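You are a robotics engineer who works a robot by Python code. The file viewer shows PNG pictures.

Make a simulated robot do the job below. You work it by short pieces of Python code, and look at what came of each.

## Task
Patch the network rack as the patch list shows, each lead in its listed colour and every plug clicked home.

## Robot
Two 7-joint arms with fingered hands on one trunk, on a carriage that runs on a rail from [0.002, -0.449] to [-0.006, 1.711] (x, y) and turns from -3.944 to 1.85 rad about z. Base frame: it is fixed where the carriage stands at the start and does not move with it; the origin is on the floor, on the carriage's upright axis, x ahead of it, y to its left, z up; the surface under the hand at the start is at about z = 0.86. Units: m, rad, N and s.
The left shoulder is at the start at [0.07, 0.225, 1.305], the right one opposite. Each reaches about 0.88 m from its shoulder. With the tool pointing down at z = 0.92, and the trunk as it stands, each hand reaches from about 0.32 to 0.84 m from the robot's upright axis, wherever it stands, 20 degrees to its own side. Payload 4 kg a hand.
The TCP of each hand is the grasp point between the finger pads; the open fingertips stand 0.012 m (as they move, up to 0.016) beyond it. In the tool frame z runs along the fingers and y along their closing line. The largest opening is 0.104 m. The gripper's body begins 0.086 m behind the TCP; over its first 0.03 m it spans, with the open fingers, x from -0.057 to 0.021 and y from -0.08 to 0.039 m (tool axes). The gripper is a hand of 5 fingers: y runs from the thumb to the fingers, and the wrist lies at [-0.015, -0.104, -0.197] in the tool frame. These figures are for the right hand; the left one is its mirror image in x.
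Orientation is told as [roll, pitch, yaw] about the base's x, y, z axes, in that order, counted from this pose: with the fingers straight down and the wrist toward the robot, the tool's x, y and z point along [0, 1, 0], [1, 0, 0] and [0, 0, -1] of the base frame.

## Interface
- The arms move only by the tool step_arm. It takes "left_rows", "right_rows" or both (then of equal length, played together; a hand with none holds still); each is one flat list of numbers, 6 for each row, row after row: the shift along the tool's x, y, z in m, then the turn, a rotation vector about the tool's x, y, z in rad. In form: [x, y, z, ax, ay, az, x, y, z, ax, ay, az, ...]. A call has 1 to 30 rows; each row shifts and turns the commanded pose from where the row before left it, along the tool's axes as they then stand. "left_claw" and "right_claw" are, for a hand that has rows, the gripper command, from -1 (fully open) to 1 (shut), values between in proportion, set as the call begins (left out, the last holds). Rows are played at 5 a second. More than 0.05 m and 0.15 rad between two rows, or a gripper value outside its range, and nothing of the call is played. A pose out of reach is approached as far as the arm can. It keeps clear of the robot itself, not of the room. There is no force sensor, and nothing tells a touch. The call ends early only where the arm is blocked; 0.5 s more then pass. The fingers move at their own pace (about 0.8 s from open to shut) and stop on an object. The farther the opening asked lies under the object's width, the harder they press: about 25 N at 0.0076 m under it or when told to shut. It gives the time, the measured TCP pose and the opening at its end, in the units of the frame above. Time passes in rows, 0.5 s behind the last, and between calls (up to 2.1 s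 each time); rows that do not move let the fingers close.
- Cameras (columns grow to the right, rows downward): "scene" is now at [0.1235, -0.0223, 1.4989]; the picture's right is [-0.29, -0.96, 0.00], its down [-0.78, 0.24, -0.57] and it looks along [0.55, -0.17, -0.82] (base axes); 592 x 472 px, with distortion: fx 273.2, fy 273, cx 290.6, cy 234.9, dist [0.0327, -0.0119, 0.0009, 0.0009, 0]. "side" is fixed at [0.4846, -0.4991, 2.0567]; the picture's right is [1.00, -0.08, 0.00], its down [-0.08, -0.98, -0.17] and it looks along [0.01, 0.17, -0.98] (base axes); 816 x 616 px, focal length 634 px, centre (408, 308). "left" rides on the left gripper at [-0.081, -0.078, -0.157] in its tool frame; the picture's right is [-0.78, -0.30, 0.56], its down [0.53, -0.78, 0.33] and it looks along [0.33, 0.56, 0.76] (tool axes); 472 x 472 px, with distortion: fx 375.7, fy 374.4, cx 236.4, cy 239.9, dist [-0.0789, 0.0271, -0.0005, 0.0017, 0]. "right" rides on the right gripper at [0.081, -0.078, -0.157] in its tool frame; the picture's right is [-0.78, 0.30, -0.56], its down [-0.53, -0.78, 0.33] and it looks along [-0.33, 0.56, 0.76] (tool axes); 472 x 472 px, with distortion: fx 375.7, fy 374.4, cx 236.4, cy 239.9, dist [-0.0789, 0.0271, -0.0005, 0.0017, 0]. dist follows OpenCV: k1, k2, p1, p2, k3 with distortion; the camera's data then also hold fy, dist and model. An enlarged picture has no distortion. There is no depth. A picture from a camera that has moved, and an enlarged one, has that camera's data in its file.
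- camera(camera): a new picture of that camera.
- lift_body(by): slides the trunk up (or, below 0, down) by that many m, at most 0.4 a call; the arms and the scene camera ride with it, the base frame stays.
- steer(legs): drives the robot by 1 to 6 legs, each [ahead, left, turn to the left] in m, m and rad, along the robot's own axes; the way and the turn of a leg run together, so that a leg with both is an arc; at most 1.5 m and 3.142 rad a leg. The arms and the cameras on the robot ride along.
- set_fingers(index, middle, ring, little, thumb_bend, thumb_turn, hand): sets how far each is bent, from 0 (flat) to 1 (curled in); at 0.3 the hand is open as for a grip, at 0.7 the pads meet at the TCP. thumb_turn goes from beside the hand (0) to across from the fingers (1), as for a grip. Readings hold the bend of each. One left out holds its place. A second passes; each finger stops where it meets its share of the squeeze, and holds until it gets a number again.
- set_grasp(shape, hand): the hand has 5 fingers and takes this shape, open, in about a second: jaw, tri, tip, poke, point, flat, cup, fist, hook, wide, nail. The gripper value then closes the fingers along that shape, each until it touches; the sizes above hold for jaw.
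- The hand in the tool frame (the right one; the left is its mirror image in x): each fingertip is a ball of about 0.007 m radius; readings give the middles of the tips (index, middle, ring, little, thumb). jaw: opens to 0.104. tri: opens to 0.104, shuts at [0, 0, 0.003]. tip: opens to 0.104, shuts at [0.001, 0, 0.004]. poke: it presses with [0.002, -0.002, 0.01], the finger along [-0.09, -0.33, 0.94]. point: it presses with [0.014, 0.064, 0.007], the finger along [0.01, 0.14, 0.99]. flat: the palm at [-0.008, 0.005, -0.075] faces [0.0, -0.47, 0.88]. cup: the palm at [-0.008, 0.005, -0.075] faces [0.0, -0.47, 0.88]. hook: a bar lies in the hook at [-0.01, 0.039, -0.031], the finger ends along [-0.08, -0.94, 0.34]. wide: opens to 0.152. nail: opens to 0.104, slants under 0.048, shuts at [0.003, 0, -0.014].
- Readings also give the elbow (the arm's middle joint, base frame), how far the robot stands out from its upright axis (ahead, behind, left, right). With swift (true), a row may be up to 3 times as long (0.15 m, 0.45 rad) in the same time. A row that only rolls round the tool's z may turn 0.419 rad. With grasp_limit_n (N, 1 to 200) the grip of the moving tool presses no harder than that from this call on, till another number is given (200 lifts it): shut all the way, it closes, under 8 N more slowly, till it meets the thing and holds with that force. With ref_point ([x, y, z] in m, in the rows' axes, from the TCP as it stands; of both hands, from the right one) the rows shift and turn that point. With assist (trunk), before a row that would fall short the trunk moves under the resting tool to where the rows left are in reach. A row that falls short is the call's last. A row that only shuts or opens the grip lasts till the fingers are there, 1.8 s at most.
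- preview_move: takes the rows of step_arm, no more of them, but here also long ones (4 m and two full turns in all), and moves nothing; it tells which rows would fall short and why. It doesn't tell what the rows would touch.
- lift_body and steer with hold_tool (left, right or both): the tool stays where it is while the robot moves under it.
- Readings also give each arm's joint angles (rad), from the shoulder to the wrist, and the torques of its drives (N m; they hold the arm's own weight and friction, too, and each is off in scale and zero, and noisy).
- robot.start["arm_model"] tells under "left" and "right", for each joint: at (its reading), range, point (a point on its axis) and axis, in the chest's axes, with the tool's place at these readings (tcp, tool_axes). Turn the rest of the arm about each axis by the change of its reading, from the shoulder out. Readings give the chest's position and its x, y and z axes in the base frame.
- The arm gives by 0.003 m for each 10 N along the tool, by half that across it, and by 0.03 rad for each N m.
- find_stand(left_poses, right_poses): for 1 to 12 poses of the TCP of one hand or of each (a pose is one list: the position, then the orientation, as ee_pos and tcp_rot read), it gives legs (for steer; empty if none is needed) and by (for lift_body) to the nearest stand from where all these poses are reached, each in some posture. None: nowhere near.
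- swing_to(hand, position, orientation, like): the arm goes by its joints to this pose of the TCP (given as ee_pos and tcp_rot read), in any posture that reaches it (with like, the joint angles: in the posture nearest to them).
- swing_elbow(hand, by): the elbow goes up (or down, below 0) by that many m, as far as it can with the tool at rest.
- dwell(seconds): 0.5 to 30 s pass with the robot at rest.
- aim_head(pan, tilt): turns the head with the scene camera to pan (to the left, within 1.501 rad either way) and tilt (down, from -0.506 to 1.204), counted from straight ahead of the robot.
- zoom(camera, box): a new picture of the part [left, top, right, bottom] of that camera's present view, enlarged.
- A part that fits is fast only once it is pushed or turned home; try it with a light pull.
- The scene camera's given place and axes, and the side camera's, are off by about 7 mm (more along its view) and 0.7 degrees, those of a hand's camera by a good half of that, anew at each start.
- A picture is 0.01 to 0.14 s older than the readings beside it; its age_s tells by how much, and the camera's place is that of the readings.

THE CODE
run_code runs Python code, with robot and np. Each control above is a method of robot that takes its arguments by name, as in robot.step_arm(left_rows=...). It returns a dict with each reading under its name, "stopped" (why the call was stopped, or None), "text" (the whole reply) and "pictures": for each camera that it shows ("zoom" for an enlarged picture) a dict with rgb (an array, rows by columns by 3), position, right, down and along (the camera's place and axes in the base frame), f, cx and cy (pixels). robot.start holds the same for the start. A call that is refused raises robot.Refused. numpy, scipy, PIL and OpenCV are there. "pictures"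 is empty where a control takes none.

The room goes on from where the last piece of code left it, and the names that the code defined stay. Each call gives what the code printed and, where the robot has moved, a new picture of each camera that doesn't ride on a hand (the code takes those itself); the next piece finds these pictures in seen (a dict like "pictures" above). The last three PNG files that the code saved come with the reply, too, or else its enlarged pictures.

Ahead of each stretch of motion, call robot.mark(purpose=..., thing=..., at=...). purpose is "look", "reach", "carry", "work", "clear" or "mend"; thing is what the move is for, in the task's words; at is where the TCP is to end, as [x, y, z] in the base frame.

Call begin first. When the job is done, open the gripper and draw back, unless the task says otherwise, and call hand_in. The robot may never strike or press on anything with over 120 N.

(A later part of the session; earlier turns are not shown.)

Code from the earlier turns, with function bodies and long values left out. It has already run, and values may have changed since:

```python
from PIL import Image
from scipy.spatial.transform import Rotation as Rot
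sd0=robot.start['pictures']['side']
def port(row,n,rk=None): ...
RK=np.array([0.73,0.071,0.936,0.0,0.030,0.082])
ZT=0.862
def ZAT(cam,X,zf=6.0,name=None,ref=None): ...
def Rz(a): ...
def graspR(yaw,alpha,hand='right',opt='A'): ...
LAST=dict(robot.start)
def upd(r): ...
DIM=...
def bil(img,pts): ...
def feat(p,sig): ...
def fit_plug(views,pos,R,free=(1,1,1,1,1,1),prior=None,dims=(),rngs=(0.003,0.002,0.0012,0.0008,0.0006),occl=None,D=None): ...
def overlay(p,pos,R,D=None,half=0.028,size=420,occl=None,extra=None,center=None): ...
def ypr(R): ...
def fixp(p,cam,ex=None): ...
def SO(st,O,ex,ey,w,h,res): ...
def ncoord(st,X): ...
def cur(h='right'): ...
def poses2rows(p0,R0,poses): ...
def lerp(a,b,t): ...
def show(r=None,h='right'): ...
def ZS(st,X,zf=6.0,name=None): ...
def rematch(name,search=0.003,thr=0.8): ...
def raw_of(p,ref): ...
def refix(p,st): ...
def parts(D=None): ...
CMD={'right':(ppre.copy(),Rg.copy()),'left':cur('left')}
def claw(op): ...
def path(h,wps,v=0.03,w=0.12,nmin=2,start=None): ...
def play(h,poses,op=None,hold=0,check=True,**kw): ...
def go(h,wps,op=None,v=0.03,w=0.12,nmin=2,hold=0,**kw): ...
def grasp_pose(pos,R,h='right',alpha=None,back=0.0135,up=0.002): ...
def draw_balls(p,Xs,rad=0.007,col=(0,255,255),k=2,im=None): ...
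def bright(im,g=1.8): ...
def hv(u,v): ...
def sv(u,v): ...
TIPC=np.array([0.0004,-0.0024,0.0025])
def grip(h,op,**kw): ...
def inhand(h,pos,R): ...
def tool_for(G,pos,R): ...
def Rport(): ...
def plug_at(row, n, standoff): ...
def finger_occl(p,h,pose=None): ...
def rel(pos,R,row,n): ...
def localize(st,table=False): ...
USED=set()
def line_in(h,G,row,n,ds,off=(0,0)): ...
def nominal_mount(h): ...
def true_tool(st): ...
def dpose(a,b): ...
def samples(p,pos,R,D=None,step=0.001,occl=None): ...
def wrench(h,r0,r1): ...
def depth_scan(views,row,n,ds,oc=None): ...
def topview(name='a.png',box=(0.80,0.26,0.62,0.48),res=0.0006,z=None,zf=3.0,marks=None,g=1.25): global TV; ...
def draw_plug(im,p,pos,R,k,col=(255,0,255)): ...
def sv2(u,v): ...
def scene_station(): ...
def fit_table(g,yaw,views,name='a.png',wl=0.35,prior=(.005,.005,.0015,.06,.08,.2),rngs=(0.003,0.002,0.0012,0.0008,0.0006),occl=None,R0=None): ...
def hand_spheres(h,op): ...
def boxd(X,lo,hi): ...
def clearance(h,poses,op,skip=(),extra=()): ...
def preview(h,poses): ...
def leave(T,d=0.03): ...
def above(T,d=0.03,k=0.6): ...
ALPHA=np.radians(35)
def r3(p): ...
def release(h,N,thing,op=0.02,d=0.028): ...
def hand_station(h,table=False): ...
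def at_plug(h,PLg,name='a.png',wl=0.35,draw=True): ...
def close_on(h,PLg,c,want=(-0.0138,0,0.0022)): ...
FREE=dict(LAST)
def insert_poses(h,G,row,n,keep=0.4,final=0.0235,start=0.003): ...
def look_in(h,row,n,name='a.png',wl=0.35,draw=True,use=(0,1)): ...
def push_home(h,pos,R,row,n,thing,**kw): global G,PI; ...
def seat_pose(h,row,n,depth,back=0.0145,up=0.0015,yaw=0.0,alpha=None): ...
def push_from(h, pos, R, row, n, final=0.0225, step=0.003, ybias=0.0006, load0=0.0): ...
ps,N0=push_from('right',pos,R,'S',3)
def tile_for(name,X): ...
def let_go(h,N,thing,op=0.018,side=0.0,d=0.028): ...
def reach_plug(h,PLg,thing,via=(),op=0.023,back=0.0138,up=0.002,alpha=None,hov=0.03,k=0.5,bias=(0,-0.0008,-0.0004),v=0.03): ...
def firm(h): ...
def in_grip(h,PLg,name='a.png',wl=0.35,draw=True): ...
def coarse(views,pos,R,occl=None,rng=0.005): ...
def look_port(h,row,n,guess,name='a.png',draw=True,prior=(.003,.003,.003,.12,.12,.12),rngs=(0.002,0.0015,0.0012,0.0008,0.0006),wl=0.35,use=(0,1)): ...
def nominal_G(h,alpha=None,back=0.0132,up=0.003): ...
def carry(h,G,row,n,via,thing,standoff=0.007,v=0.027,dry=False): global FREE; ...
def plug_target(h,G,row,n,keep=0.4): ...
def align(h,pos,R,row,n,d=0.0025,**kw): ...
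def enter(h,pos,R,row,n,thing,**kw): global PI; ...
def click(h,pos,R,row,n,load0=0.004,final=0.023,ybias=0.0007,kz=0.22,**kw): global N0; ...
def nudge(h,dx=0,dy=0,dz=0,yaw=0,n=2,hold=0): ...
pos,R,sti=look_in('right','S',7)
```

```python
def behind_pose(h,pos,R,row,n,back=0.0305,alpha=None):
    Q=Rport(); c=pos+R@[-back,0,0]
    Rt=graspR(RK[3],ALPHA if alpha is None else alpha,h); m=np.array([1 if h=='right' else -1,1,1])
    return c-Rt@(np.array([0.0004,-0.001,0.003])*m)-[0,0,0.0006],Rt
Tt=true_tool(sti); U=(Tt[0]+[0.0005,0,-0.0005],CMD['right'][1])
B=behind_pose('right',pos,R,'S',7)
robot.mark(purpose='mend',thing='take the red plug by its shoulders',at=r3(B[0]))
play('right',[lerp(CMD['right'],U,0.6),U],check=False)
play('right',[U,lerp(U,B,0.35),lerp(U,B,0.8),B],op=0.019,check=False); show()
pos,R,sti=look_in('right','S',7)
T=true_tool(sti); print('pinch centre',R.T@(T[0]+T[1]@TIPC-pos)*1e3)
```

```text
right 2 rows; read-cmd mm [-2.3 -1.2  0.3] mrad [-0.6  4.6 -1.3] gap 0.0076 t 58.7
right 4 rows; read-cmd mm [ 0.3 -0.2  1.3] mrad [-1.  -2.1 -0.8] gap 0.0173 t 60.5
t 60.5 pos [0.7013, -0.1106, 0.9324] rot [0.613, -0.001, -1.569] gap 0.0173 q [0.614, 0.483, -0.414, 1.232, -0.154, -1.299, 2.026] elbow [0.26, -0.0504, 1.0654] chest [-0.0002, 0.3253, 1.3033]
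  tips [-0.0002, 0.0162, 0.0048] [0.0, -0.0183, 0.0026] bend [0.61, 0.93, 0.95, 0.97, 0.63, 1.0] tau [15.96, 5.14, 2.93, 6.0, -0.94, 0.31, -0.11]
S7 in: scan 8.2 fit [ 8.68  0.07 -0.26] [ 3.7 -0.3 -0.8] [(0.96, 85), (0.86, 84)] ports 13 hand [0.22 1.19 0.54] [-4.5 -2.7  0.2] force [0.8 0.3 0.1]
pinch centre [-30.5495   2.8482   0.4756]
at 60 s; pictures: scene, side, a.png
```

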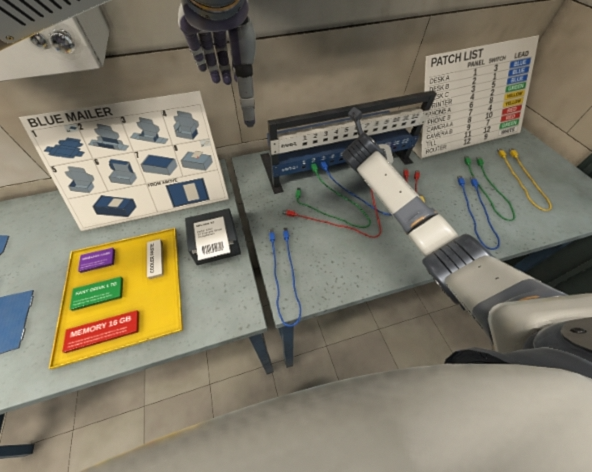

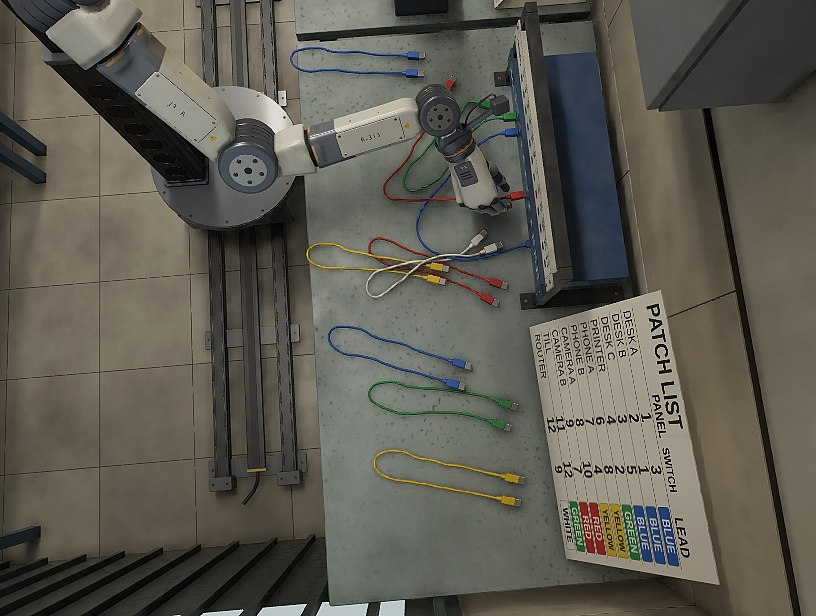

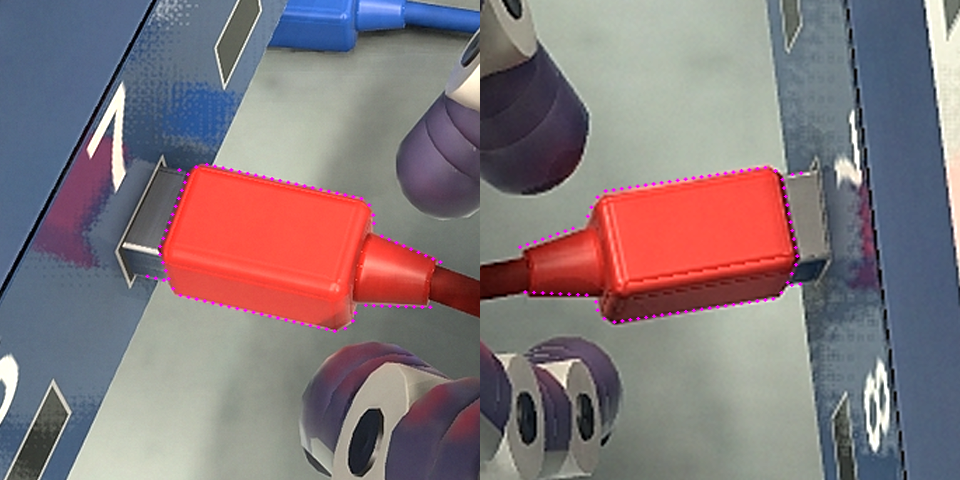

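```python
grip('right',0.0); show()
pos,R,sti=look_in('right','S',7)
T=true_tool(sti); print('pinch centre',R.T@(T[0]+T[1]@TIPC-pos)*1e3)
```

```text
right 1 rows; read-cmd mm [ 0.9 -0.5  1.3] mrad [-1.  -2.1 -2.8] gap 0.0002 t 61.8
t 61.8 pos [0.7019, -0.1109, 0.9324] rot [0.613, -0.001, -1.571] gap 0.0002 q [0.614, 0.483, -0.414, 1.232, -0.154, -1.302, 2.026] elbow [0.26, -0.0504, 1.0654] chest [-0.0006, 0.3254, 1.3033]
  tips [0.0028, 0.006, 0.005] [-0.0004, -0.0096, 0.0032] bend [0.67, 0.97, 0.99, 1.0, 0.69, 1.0] tau [15.08, 4.61, 2.68, 6.21, -0.75, 0.74, -0.12]
S7 in: scan 8.6 fit [ 8.6   0.31 -0.07] [ 2.8 -1.7  1.8] [(0.8, 60), (1.0, 61)] ports 13 hand [-1.47  0.39  1.58] [ 0.2 -0.3 -5.1] force [ 0.6  1.1 -0.7]
pinch centre [-32.1929   1.2544   2.2926]
at 62 s; pictures: scene, side, a.png
```

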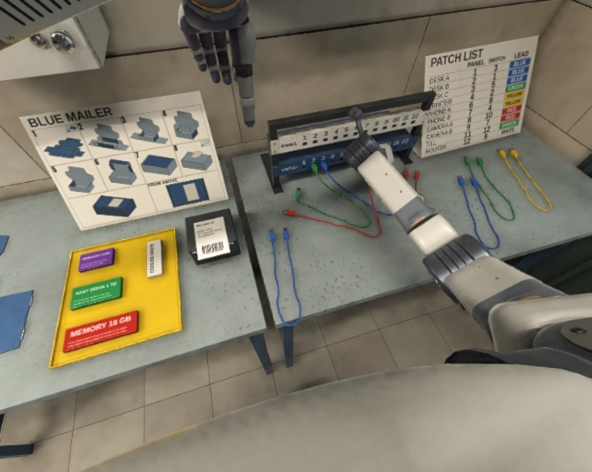

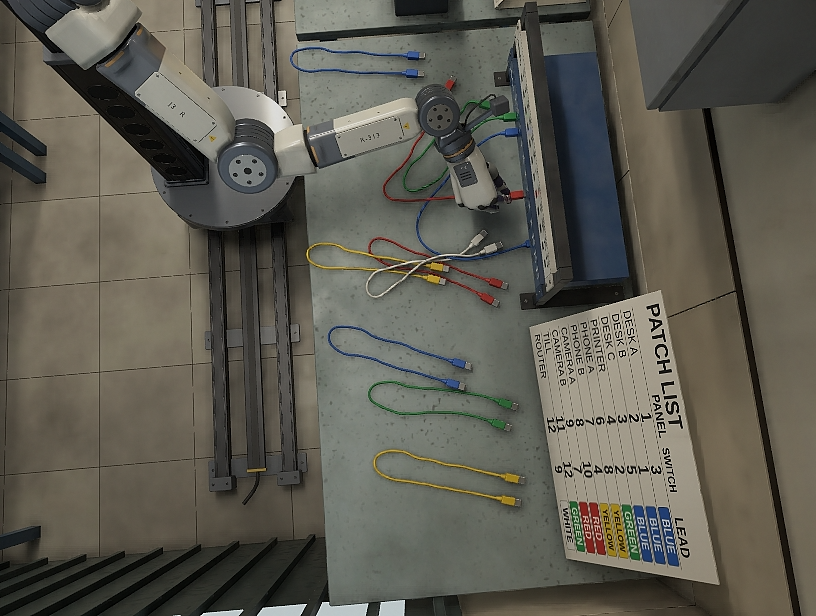

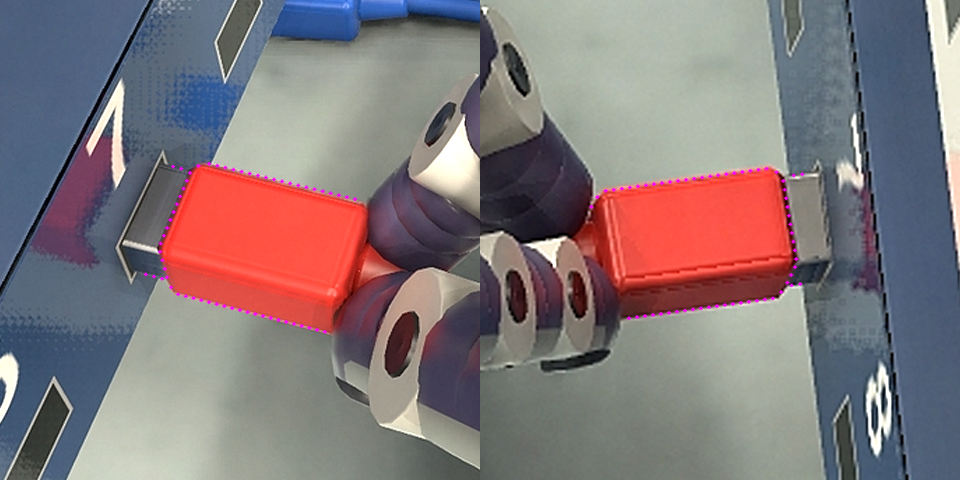

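```python
a=CMD['right']
ps=[(a[0]+[dx,dy,dz],a[1]) for dx,dy,dz in((0.0003,0.0012,0.0),(0.003,0.002,-0.0009),(0.0055,0.0024,-0.0017),(0.008,0.0027,-0.0024),(0.0105,0.003,-0.003),(0.013,0.003,-0.003))]
robot.mark(purpose='work',thing='push the red plug home in switch port 7',at=r3(a[0]+[0.004,0.002,0]))
play('right',ps,check=False); show()
pos,R,sti=look_in('right','S',7)
T=true_tool(sti); print('pinch centre',R.T@(T[0]+T[1]@TIPC-pos)*1e3)
```

```text
right 6 rows; read-cmd mm [-7.7  5.2  4.5] mrad [-2.   8.9 -7.8] gap 0.0002 t 63.9
t 63.9 pos [0.7063, -0.1022, 0.9326] rot [0.602, -0.002, -1.576] gap 0.0002 q [0.646, 0.454, -0.422, 1.178, -0.164, -1.297, 2.026] elbow [0.2683, -0.0422, 1.0684] chest [-0.0048, 0.3277, 1.3029]
  tips [0.0059, -0.02, -0.0071] [-0.0102, 0.01, -0.0054] bend [0.78, 1.0, 1.0, 1.0, 0.8, 1.0] tau [19.38, 6.28, 3.77, 5.24, -1.9, 3.13, 0.31]
S7 in: scan 7.8 fit [ 7.64 -0.62 -0.95] [ 0.2  3.6 -3.7] [(0.73, 56), (0.3, 79)] ports 13 hand [-8.24  5.31  4.19] [ -0.5   6.9 -10.5] force [20.9 -6.2 -6. ]
pinch centre [-25.0229   7.9747  -0.3656]
at 65 s; pictures: scene, side, a.png
```

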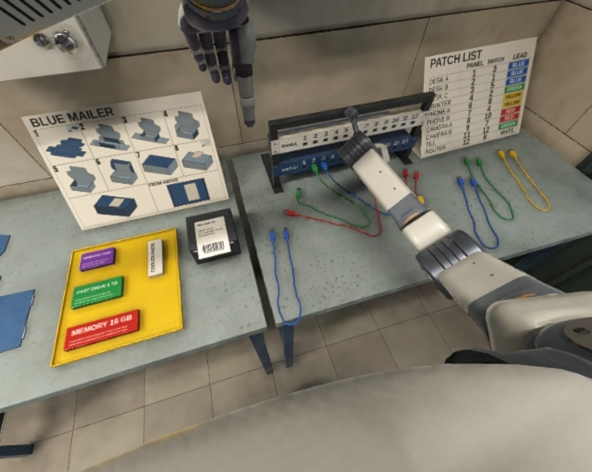

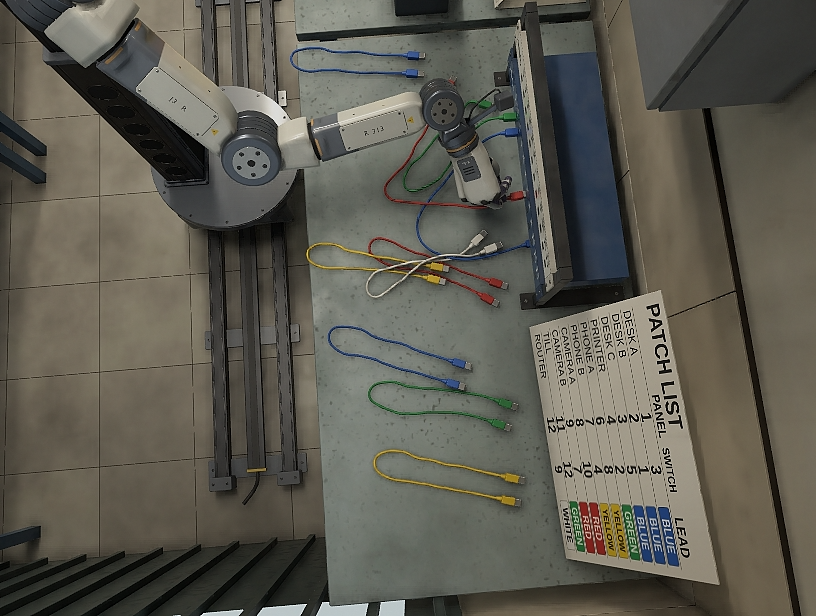

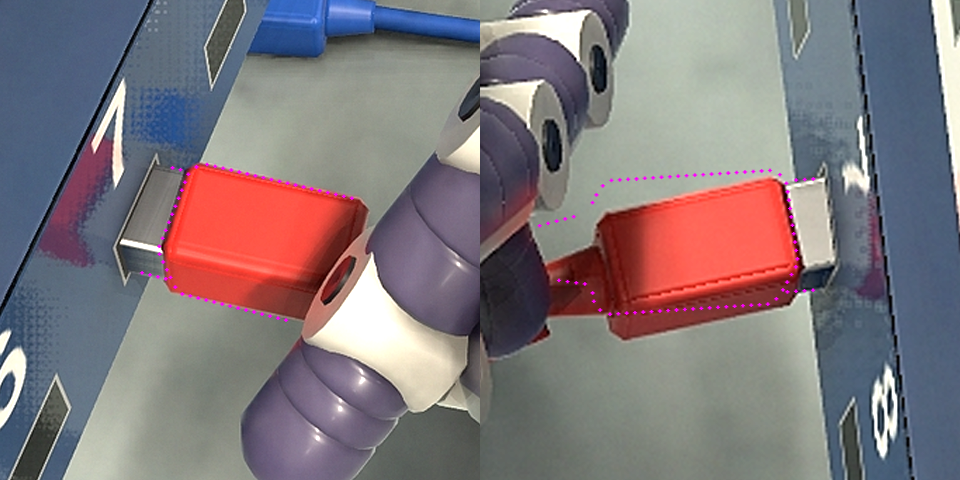

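```python
c=port('S',7)+[-0.04,0,0.005]
z1=ZS(sti,c,2.0); z2=ZAT('side',c,6,ref=sd0); z4=ZAT('scene',c,6)
Image.fromarray(np.hstack([overlay(p,pos,R,size=600,half=0.05,center=c,occl=lambda q:True) for p in(z1,z2)])).save('a.png')
```

```text
at 68 s; pictures: a.png
```

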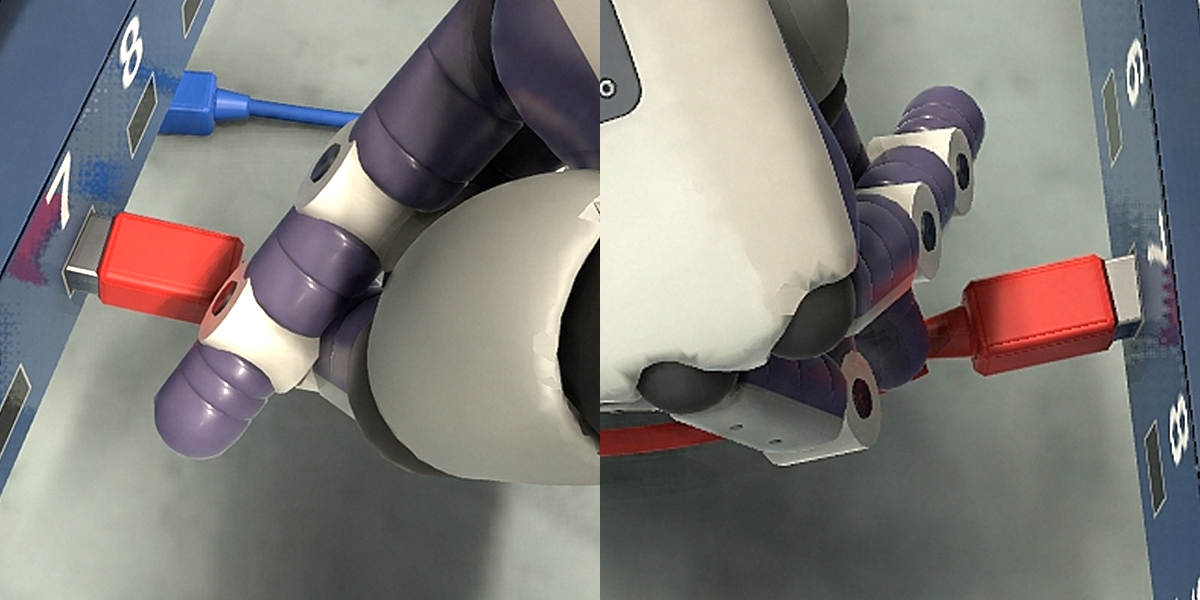

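```python
Tt=true_tool(sti); U=(Tt[0]+[-0.002,0.001,0.0],CMD['right'][1])
robot.mark(purpose='mend',thing='uncross the fingers behind the red plug',at=r3(U[0]+[-0.003,0,0.02]))
play('right',[lerp(CMD['right'],U,0.6),U],check=False); show(); print(wrench('right',FREE,LAST))
upd(robot.set_fingers(thumb_bend=0.62,hand='right')); show()
stt=hand_station('right'); z1=ZS(stt,c,2.0); z2=ZAT('side',c,6,ref=sd0)
Image.fromarray(np.hstack([overlay(p,pos,R,size=520,half=0.05,center=c,occl=lambda q:True) for p in(z1,z2)])).save('a.png')
```

```text
right 2 rows; read-cmd mm [-2.6  1.6  1.2] mrad [ 1.   3.9 -5.8] gap 0.0002 t 68.8
t 68.8 pos [0.7012, -0.0995, 0.9335] rot [0.607, 0.001, -1.574] gap 0.0002 q [0.62, 0.463, -0.415, 1.234, -0.166, -1.321, 2.028] elbow [0.2632, -0.0475, 1.066] chest [-0.0028, 0.3251, 1.303]
  tips [0.0075, -0.0229, -0.0096] [-0.0053, 0.0099, -0.0049] bend [0.8, 1.0, 1.0, 1.0, 0.84, 1.0] tau [17.08, 6.31, 3.88, 6.41, -1.43, 1.3, 0.05]
[ 4.234  -1.7647  0.4846]
t 70.1 pos [0.7038, -0.1024, 0.9338] rot [0.609, 0.002, -1.571] gap 0.001 q [0.621, 0.464, -0.415, 1.229, -0.168, -1.312, 2.028] elbow [0.2632, -0.0475, 1.066] chest [0.0, 0.3248, 1.3038]
  tips [0.0054, -0.02, -0.007] [-0.0063, -0.022, 0.0033] bend [0.78, 1.0, 1.0, 1.0, 0.62, 1.0] tau [15.19, 5.26, 3.03, 6.37, -1.02, 0.35, -0.05]
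at 70 s; pictures: scene, side, a.png
```

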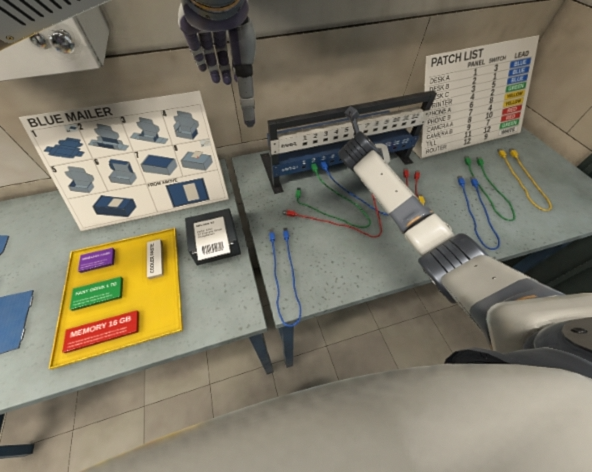

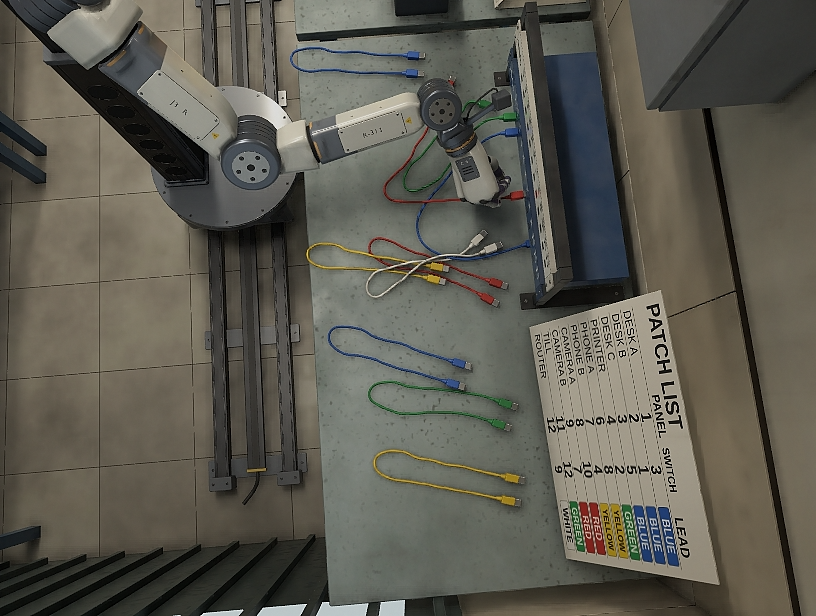

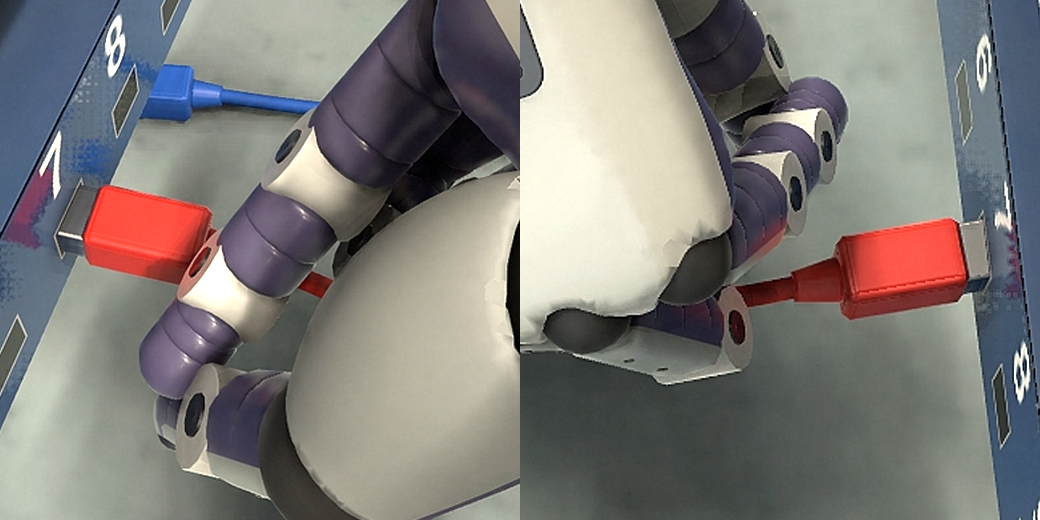

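```python
a=CMD['right']; up_=(a[0]+[0.0,-0.002,0.016],a[1])
play('right',[lerp(a,up_,0.5),up_],check=False)
pos,R,sti=look_in('right','S',7,draw=False)
S0=grasp_pose(pos,Rport()@Rz(np.radians(-6)),alpha=np.radians(37),back=0.0,up=0.0); S0=(S0[0]+R@[-0.0155,0,0]+[0,0.0006,0.0003],S0[1])
print(clearance('right',[S0,(S0[0]+[0.006,0.002,0],S0[1])],0.008))
S1=(S0[0]+[-0.002,0,0.014],S0[1])
robot.mark(purpose='mend',thing='regrip the red plug in switch port 7',at=r3(S0[0]))
play('right',[up_,up_,lerp(up_,S1,0.5),S1,lerp(S1,S0,0.6),S0],op=0.022,check=False); show()
pos,R,sti=look_in('right','S',7)
T=true_tool(sti); print('pinch centre',R.T@(T[0]+T[1]@TIPC-pos)*1e3)
```

```text
right 2 rows; read-cmd mm [0.9 0.6 0.5] mrad [ 2.   1.9 -2.8] gap 0.001 t 70.9
S7 in: scan 8.2 fit [8.55 0.16 0.22] [ 3.6 -3.2  1.3] [(0.94, 48), (0.95, 85)] ports 14 hand [0.83 1.37 0.31] [-0.7 -1.8 -3.1] force [-1.3  0.5  1.4]
{'switch': (3.4, 1, 6)}
right 6 rows; read-cmd mm [ 0.6 -0.2 -0. ] mrad [0.4 3.8 5. ] gap 0.0197 t 73.1
t 73.1 pos [0.7166, -0.1103, 0.9306] rot [0.642, 0.0, -1.668] gap 0.0197 q [0.672, 0.412, -0.408, 1.115, -0.244, -1.307, 2.117] elbow [0.2813, -0.0323, 1.0679] chest [-0.0004, 0.3247, 1.3038]
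  tips [0.0, 0.0184, 0.0041] [0.0008, -0.0185, 0.0034] bend [0.61, 0.93, 0.95, 0.96, 0.62, 1.0] tau [16.54, 4.25, 2.23, 6.32, -1.17, 0.43, -0.06]
S7 in: scan 8.2 fit [ 8.36  0.03 -0.33] [ 3.  -0.6 -3.3] [(0.95, 86), (0.56, 75)] ports 12 hand [0.02 0.93 0.83] [1.  1.8 1.9] force [1.5 1.5 0.4]
pinch centre [-15.1675   1.3317   0.4406]
at 73 s; pictures: scene, side, a.png
```

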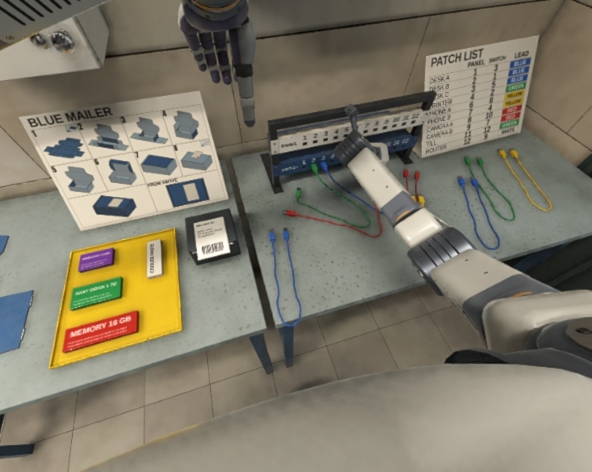

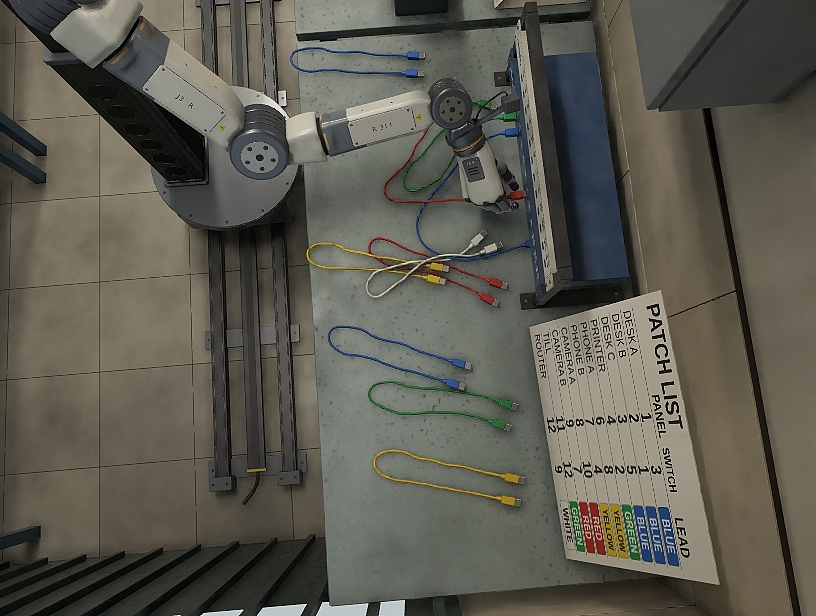

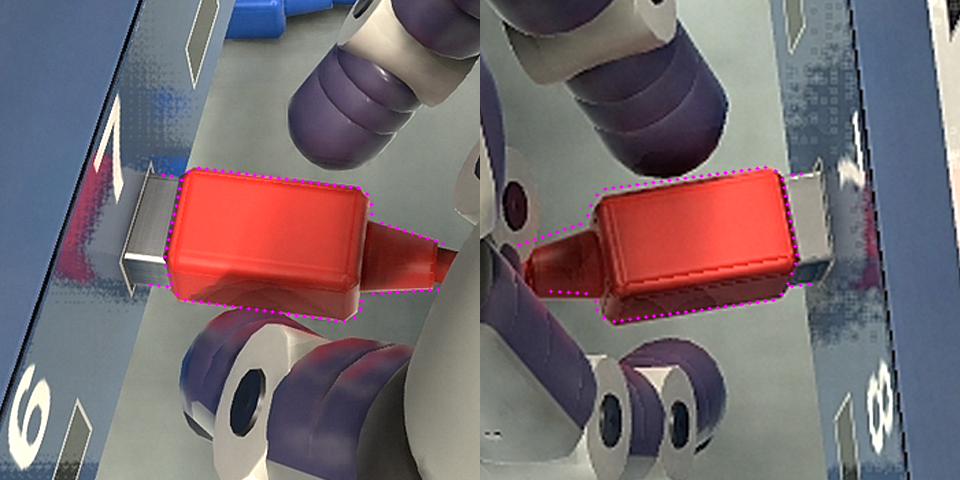

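```python
def seat(row,n,d,yaw=0,pit=0):
    Q=Rport(); R=Q@Rot.from_euler('ZYX',[yaw,pit,0]).as_matrix(); piv=port(row,n)+Q@[d/2,0,0]
    return piv-R@[DIM['Ln']-d/2,0,0],R
def score_pose(views,Fs,oc,pos,R):
    t=0
    for p,F,o in zip(views,Fs,oc):
        smp,sc=samples(p,pos,R,occl=o); smp=[s for s in smp if s[0]!='nose']
        if len(smp)<3: continue
        q=np.array([s[5] for s in smp]);N=np.array([s[4] for s in smp])
        dd=bil(F,(q+N*sc*0.0005)[None])[0]-bil(F,(q-N*sc*0.0005)[None])[0]
        t+=np.minimum(np.sqrt((dd[:,:3]**2).sum(1)+(p.get('wl',0.35)*dd[:,3])**2),0.4).mean()
    return t
def look_in(h,row,n,name='a.png',wl=0.35,draw=True,use=(0,1)):
    st=hand_station(h); c=plug_at(row,n,-0.011)[0]+[-0.006,0,0]
    vw=[ZS(st,c,3.0),ZAT('side',c,6,ref=sd0)]
    for p in vw: p['wl']=wl
    T=true_tool(st); oc=[finger_occl(p,h,T) for p in vw]; v2=[vw[i] for i in use]; o2=[oc[i] for i in use]
    d,s_=depth_scan(v2,row,n,np.arange(0.001,0.0135,0.0004),o2)
    Fs=[feat(p,max(0.6,0.00015*p['f']/np.linalg.norm(c-p['position']))) for p in v2]
    best=max(((score_pose(v2,Fs,o2,*seat(row,n,d+e,np.radians(y),np.radians(p_))),d+e,y,p_) for e in(0,0.0004) for y in(-4.5,-3,-1.5,0,1.5,3,4.5,6) for p_ in(-3.5,-1.7,0,1.7,3.5)))
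    pos,R,D,info,sd=fit_plug(v2,*seat(row,n,best[1],np.radians(best[2]),np.radians(best[3])),occl=o2,prior=(.001,.0005,.0005,.025,.03,.03),rngs=(0.001,0.0008,0.0006))
    m=np.array([1 if h=='right' else -1,1,1]); ti,tt=[R.T@(T[0]+T[1]@np.array(LAST[h+'_fingertips'][i])-pos) for i in(0,4)]
    st['depth']=(Rport().T@(pos-port(row,n)))[0]+DIM['Ln']; st['T']=T
    print(f'{row}{n} in: tip,ypr',*rel(pos,R,row,n),info,'ports',len(st['ports']),'hand',dpose(T,CMD[h])[0],'force',np.round(wrench(h,FREE,LAST),1),'index u,w',np.round(ti[[0,2]]*1e3,1),'thumb u,w',np.round(tt[[0,2]]*1e3,1))
    if draw: Image.fromarray(np.hstack([overlay(p,pos,R,size=480,half=0.03,occl=o) for p,o in zip(vw,oc)])).save(name)
    st['views']=vw
    return pos,R,st
firm('right')
pos,R,sti=look_in('right','S',7,draw=False)
def pin_off(pos,R,row,n): return Rport().T@(pos+R@[-0.0145,0,0]-port(row,n))
pin=pin_off(pos,R,'S',7); print(pin*1e3); a=CMD['right']
robot.mark(purpose='work',thing='push the red plug home in switch port 7',at=r3(a[0]+[0.0045,0.002,0]))
play('right',[(a[0]+[dx,-pin[1]+dy,-pin[2]+dz],a[1]) for dx,dy,dz in((0.0005,0.0003,0),(0.003,0.0008,-0.0007),(0.0055,0.0013,-0.0014),(0.0075,0.0016,-0.002))],check=False); show()
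pos,R,sti=look_in('right','S',7)
```

```text
right 1 rows; read-cmd mm [-0.8  0.9 -0. ] mrad [3.3 2.5 6. ] gap 0.0078 t 74.5
t 74.5 pos [0.7152, -0.1092, 0.9306] rot [0.643, 0.003, -1.667] gap 0.0078 q [0.672, 0.412, -0.408, 1.115, -0.244, -1.307, 2.117] elbow [0.2813, -0.0323, 1.0679] chest [-0.0003, 0.3251, 1.3038]
  tips [0.0024, 0.0109, 0.0043] [0.0004, -0.0118, 0.0025] bend [0.67, 0.97, 0.99, 1.0, 0.67, 1.0] tau [15.96, 6.18, 3.06, 5.85, -1.31, 0.19, -0.07]
S7 in: tip,ypr [ 8.46  0.48 -0.04] [ 5.1 -2.1  0.9] [(0.83, 52), (0.9, 41)] ports 13 hand [0.6  2.03 0.18] force [-0.1 -0.8  0.7] index u,w [-14.5   0. ] thumb u,w [-12.8  -0.1]
[-18.8085  -1.9741  -1.0434]
right 4 rows; read-cmd mm [-4.4 -1.7  1.3] mrad [-0.4  5.8 -1. ] gap 0.0068 t 75.7
t 75.7 pos [0.7191, -0.1082, 0.931] rot [0.64, -0.001, -1.674] gap 0.0068 q [0.693, 0.408, -0.433, 1.086, -0.237, -1.306, 2.133] elbow [0.2826, -0.0302, 1.0729] chest [-0.0032, 0.3256, 1.3038]
  tips [0.0015, 0.0109, 0.0038] [-0.0011, -0.0104, 0.002] bend [0.66, 1.0, 1.0, 1.0, 0.67, 1.0] tau [19.97, 2.23, 2.09, 7.08, -0.83, 2.06, 0.05]
S7 in: tip,ypr [8.54 0.42 0.25] [ 4.8 -3.4  0.6] [(0.82, 51), (0.87, 38)] ports 13 hand [-5.25 -0.59  1.14] force [13.3  1.4 -1.7] index u,w [-13.9   0.2] thumb u,w [-12.9  -0.3]
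at 76 s; pictures: scene, side, a.png
```

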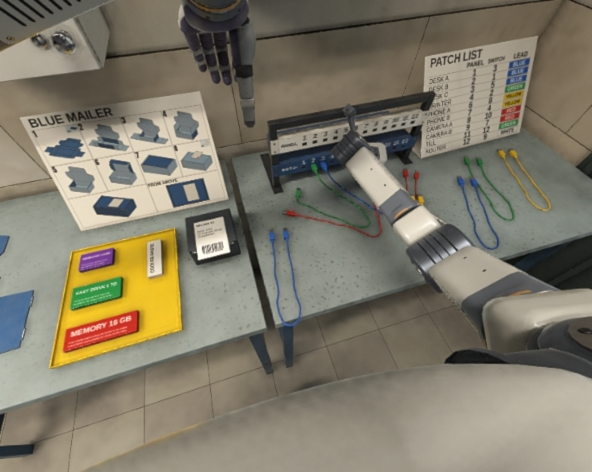

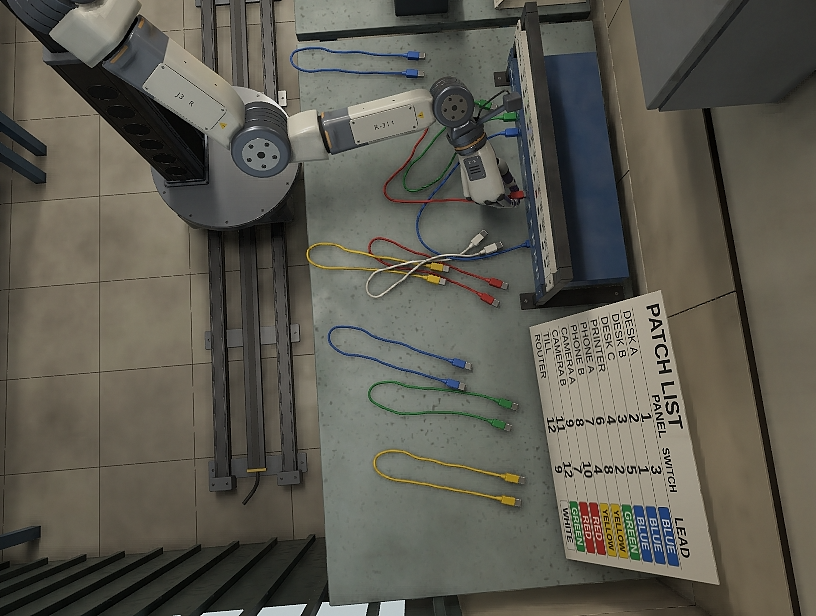

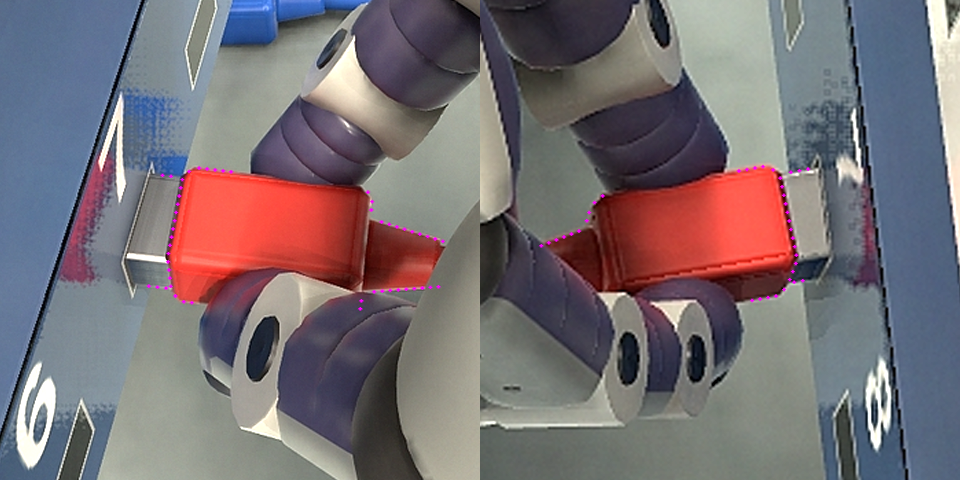

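```python
nudge('right',dx=0.001,dy=0.003,dz=0.0015,n=3)
pos,R,sti=look_in('right','S',7)
```

```text
right 3 rows; read-cmd mm [-5.  -4.3  0.3] mrad [-2.2  8.  -5.1] gap 0.0066 t 76.6
t 76.6 pos [0.7195, -0.1078, 0.9315] rot [0.638, -0.003, -1.678] gap 0.0066 q [0.696, 0.405, -0.435, 1.082, -0.241, -1.311, 2.131] elbow [0.283, -0.0256, 1.0755] chest [-0.0032, 0.3249, 1.3043]
  tips [0.0006, 0.0121, 0.0038] [-0.0011, -0.0104, 0.002] bend [0.66, 1.0, 1.0, 1.0, 0.67, 1.0] tau [21.17, 1.0, 1.86, 8.22, -0.88, 2.89, 0.11]
S7 in: tip,ypr [8.63 0.43 0.2 ] [ 4.2 -2.6  0.7] [(0.85, 52), (0.94, 36)] ports 13 hand [-5.97 -3.17  0.06] force [15.8  2.9 -1. ] index u,w [-14.5  -0.2] thumb u,w [-12.8  -0.2]
at 77 s; pictures: scene, side, a.png
```

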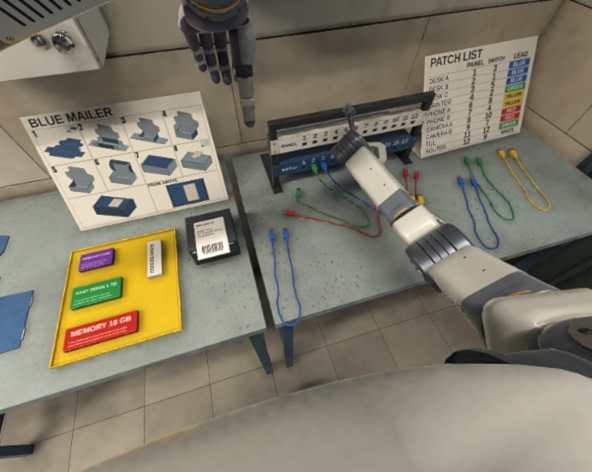

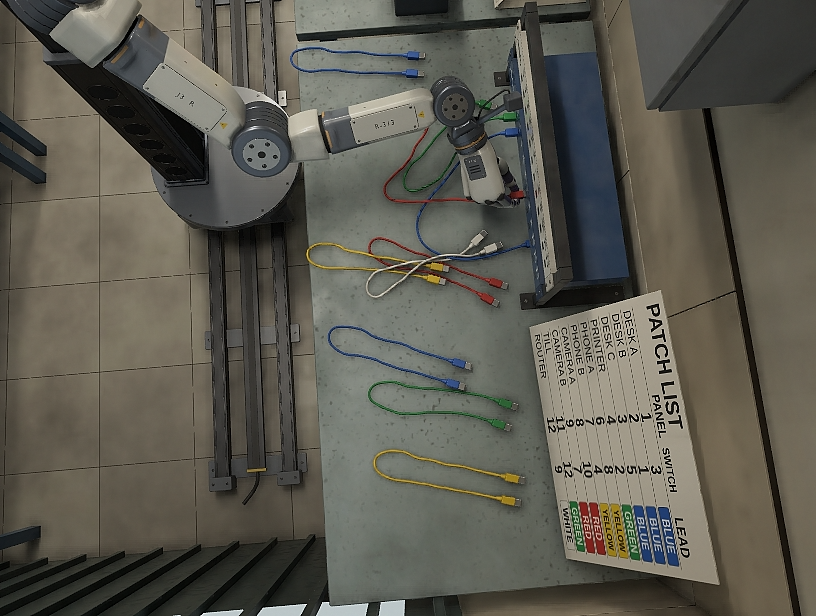

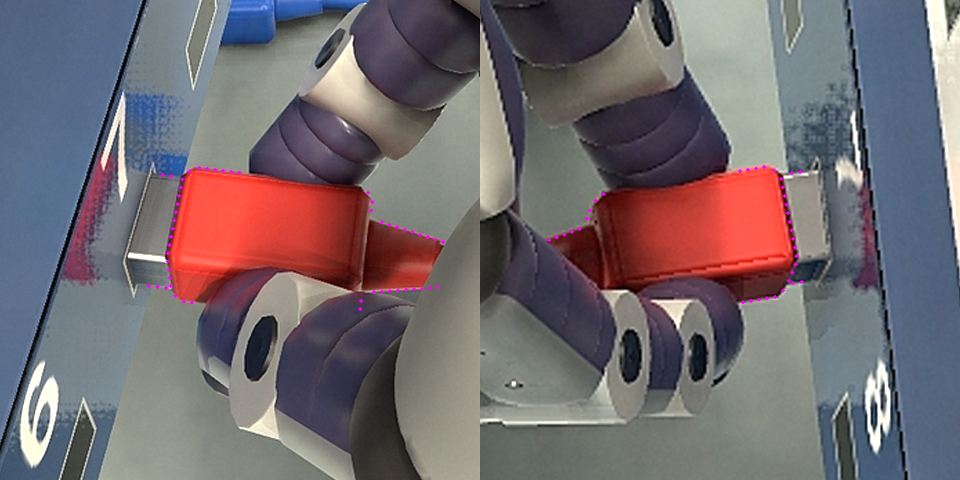

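```python
nudge('right',dx=-0.0085,dy=-0.0015,dz=0.0008,n=3)
pos,R,sti=look_in('right','S',7)
```

```text
right 3 rows; read-cmd mm [ 0.3 -0.9 -0.2] mrad [0.4 3.8 3. ] gap 0.0066 t 77.6
t 77.6 pos [0.7163, -0.1059, 0.9318] rot [0.642, 0.0, -1.67] gap 0.0066 q [0.677, 0.415, -0.428, 1.121, -0.237, -1.319, 2.129] elbow [0.2805, -0.0281, 1.0722] chest [-0.0007, 0.3232, 1.3039]
  tips [0.0011, 0.0112, 0.0043] [0.0016, -0.0107, 0.0038] bend [0.66, 1.0, 1.0, 1.0, 0.67, 1.0] tau [16.07, 3.68, 2.29, 7.26, -0.73, 0.39, -0.12]
S7 in: tip,ypr [8.86 0.16 0.07] [-0.2 -1.3  0.9] [(0.9, 50), (0.86, 44)] ports 13 hand [ 0.67  0.   -0.65] force [-2.4  3.6  2.3] index u,w [-14.8  -0.7] thumb u,w [-12.5  -0.4]
at 78 s; pictures: scene, side, a.png
```

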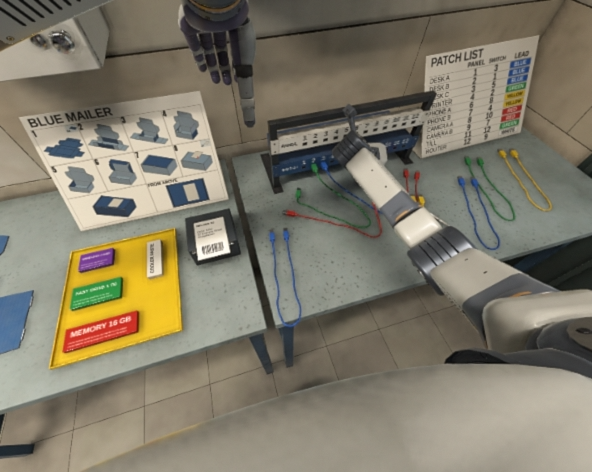

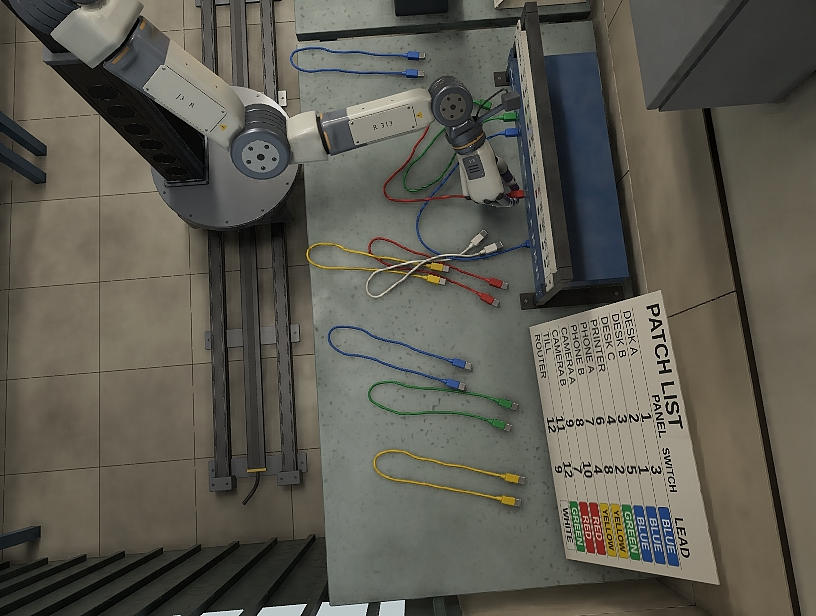

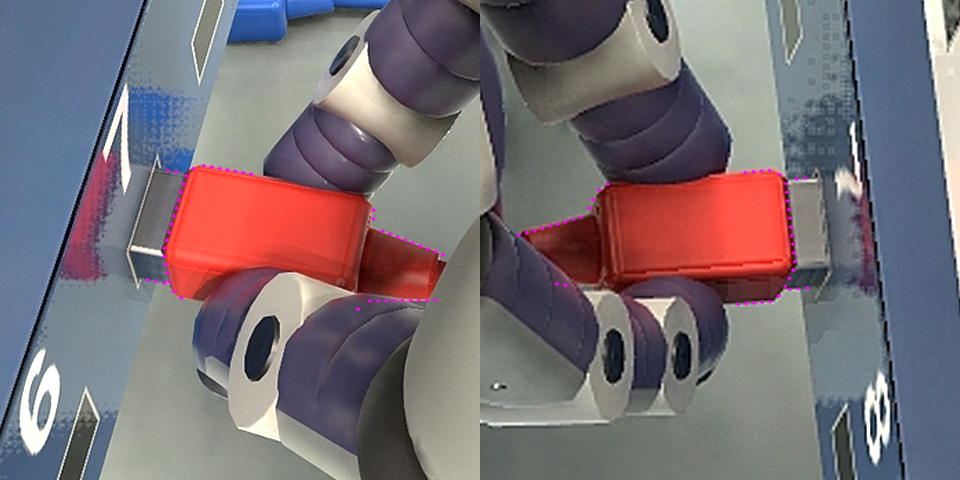

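```python
a=CMD['right']
play('right',[(a[0]+[dx,0.33*min(dx,0.010),0.0004-0.17*min(dx,0.010)],a[1]) for dx in(0.003,0.006,0.0085,0.011,0.013)],check=False); show()
pos,R,sti=look_in('right','S',7)
```

```text
right 5 rows; read-cmd mm [-6.  -3.6  0.3] mrad [-2.  10.  -5.1] gap 0.0069 t 78.9
t 78.9 pos [0.723, -0.1053, 0.931] rot [0.636, -0.003, -1.678] gap 0.0069 q [0.71, 0.391, -0.433, 1.058, -0.25, -1.306, 2.131] elbow [0.2876, -0.0216, 1.0724] chest [-0.0038, 0.3245, 1.3046]
  tips [0.0019, 0.0114, 0.004] [0.0002, -0.0106, 0.0012] bend [0.65, 1.0, 1.0, 1.0, 0.67, 1.0] tau [21.88, -0.77, 1.02, 9.26, -0.57, 3.25, 0.1]
S7 in: tip,ypr [13.04  0.32  0.28] [-0.  -1.4  0.4] [(0.8, 45), (0.88, 34)] ports 11 hand [-6.34 -2.74  1.01] force [15.9  5.7 -0.1] index u,w [-12.7   0.1] thumb u,w [-13.2   1.1]
at 79 s; pictures: scene, side, a.png
```

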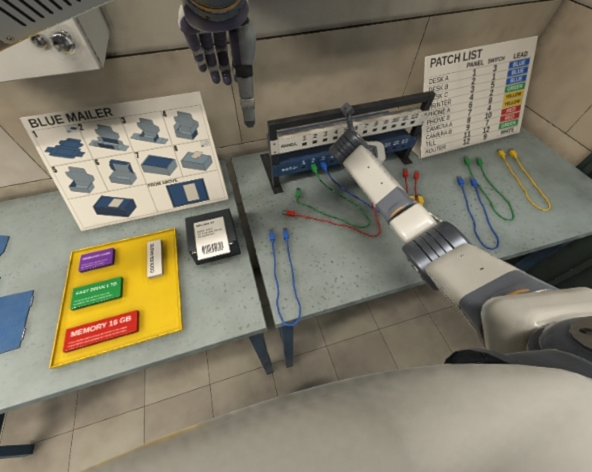

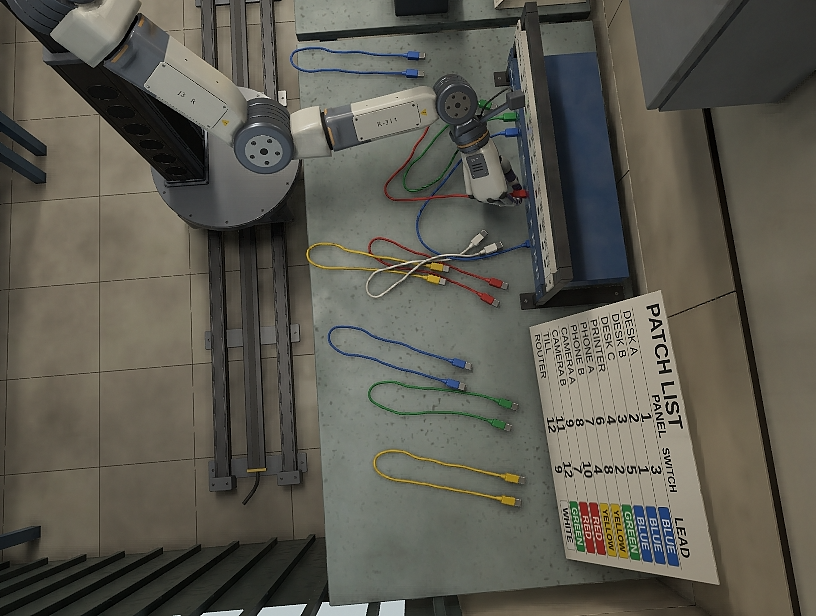

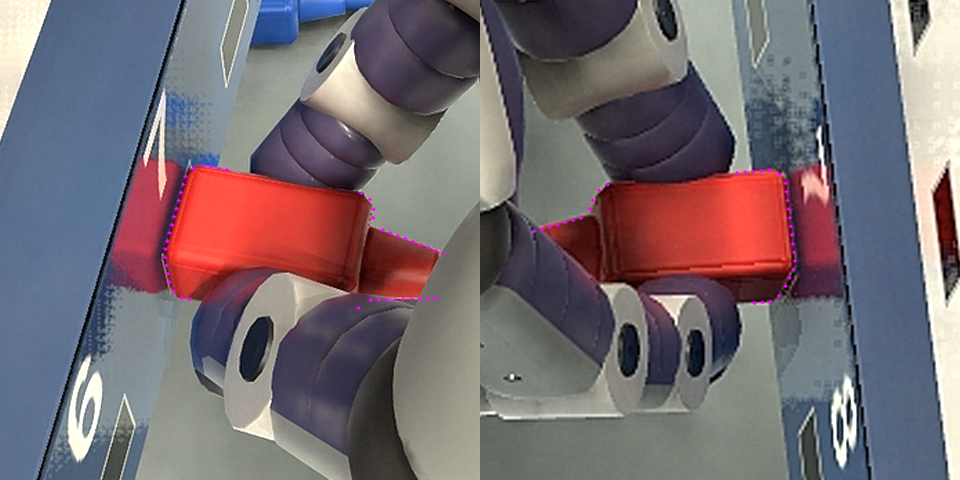

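```python
USED.add(('S',7))
N0=(a[0]+[0.0052,0,0.0004],a[1])
g=TV(124,396)
PL=fit_table(g,-0.08,[ZAT('side',g,ref=sd0),ZS(scene_station(),g)],name='b.png')
ALPHA=np.radians(38); YOFF=np.radians(-4)
def plan_reach(h,PLg,via=(),op=0.023,back=0.0142,up=0.003,alpha=None,hov=0.03,k=0.5,bias=(0,0,-0.0006),v=0.03,yoff=None,start=None,extra=()):
    s=1 if h=='right' else -1; yo=(YOFF if yoff is None else yoff)*s
    c=PLg[0]+PLg[1]@[-back,0,0]; c[2]=max(c[2],ZT+0.006)
    g_=grasp_pose(c,Rz(ypr(PLg[1])[0]+yo),h,back=0,up=up,alpha=alpha); g_=(g_[0]+bias,g_[1]); a=start or CMD[h]
    wps=[(np.array(p),lerp(a,g_,t)[1]) for p,t in via]+[above(g_,hov,k),g_]
    ps=path(h,wps,v=v,start=a); print('clearance',clearance(h,ps[1:],op,extra=extra))
    return ps
def reach_plug(h,PLg,thing,op=0.023,**kw):
    ps=plan_reach(h,PLg,op=op,**kw)
    robot.mark(purpose='reach',thing=thing,at=r3(ps[-1][0])); play(h,ps,op=op); show(h=h)
ps=plan_reach('right',PL,via=[((0.63,0.04,0.965),0.5)],hov=0.04,k=0.0,start=leave(N0)); preview('right',[N0,leave(N0)]+ps)
```

```text
plug [0.5629 0.1878 0.8671] h 6.1 ypr [-8.8  0.3 -0.5] [(0.93, 101), (0.8, 95)]
clearance {'table': (0.5, 15, 6)}
19 rows: every row is in reach
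at 79 s; pictures: scene, side, b.png
```

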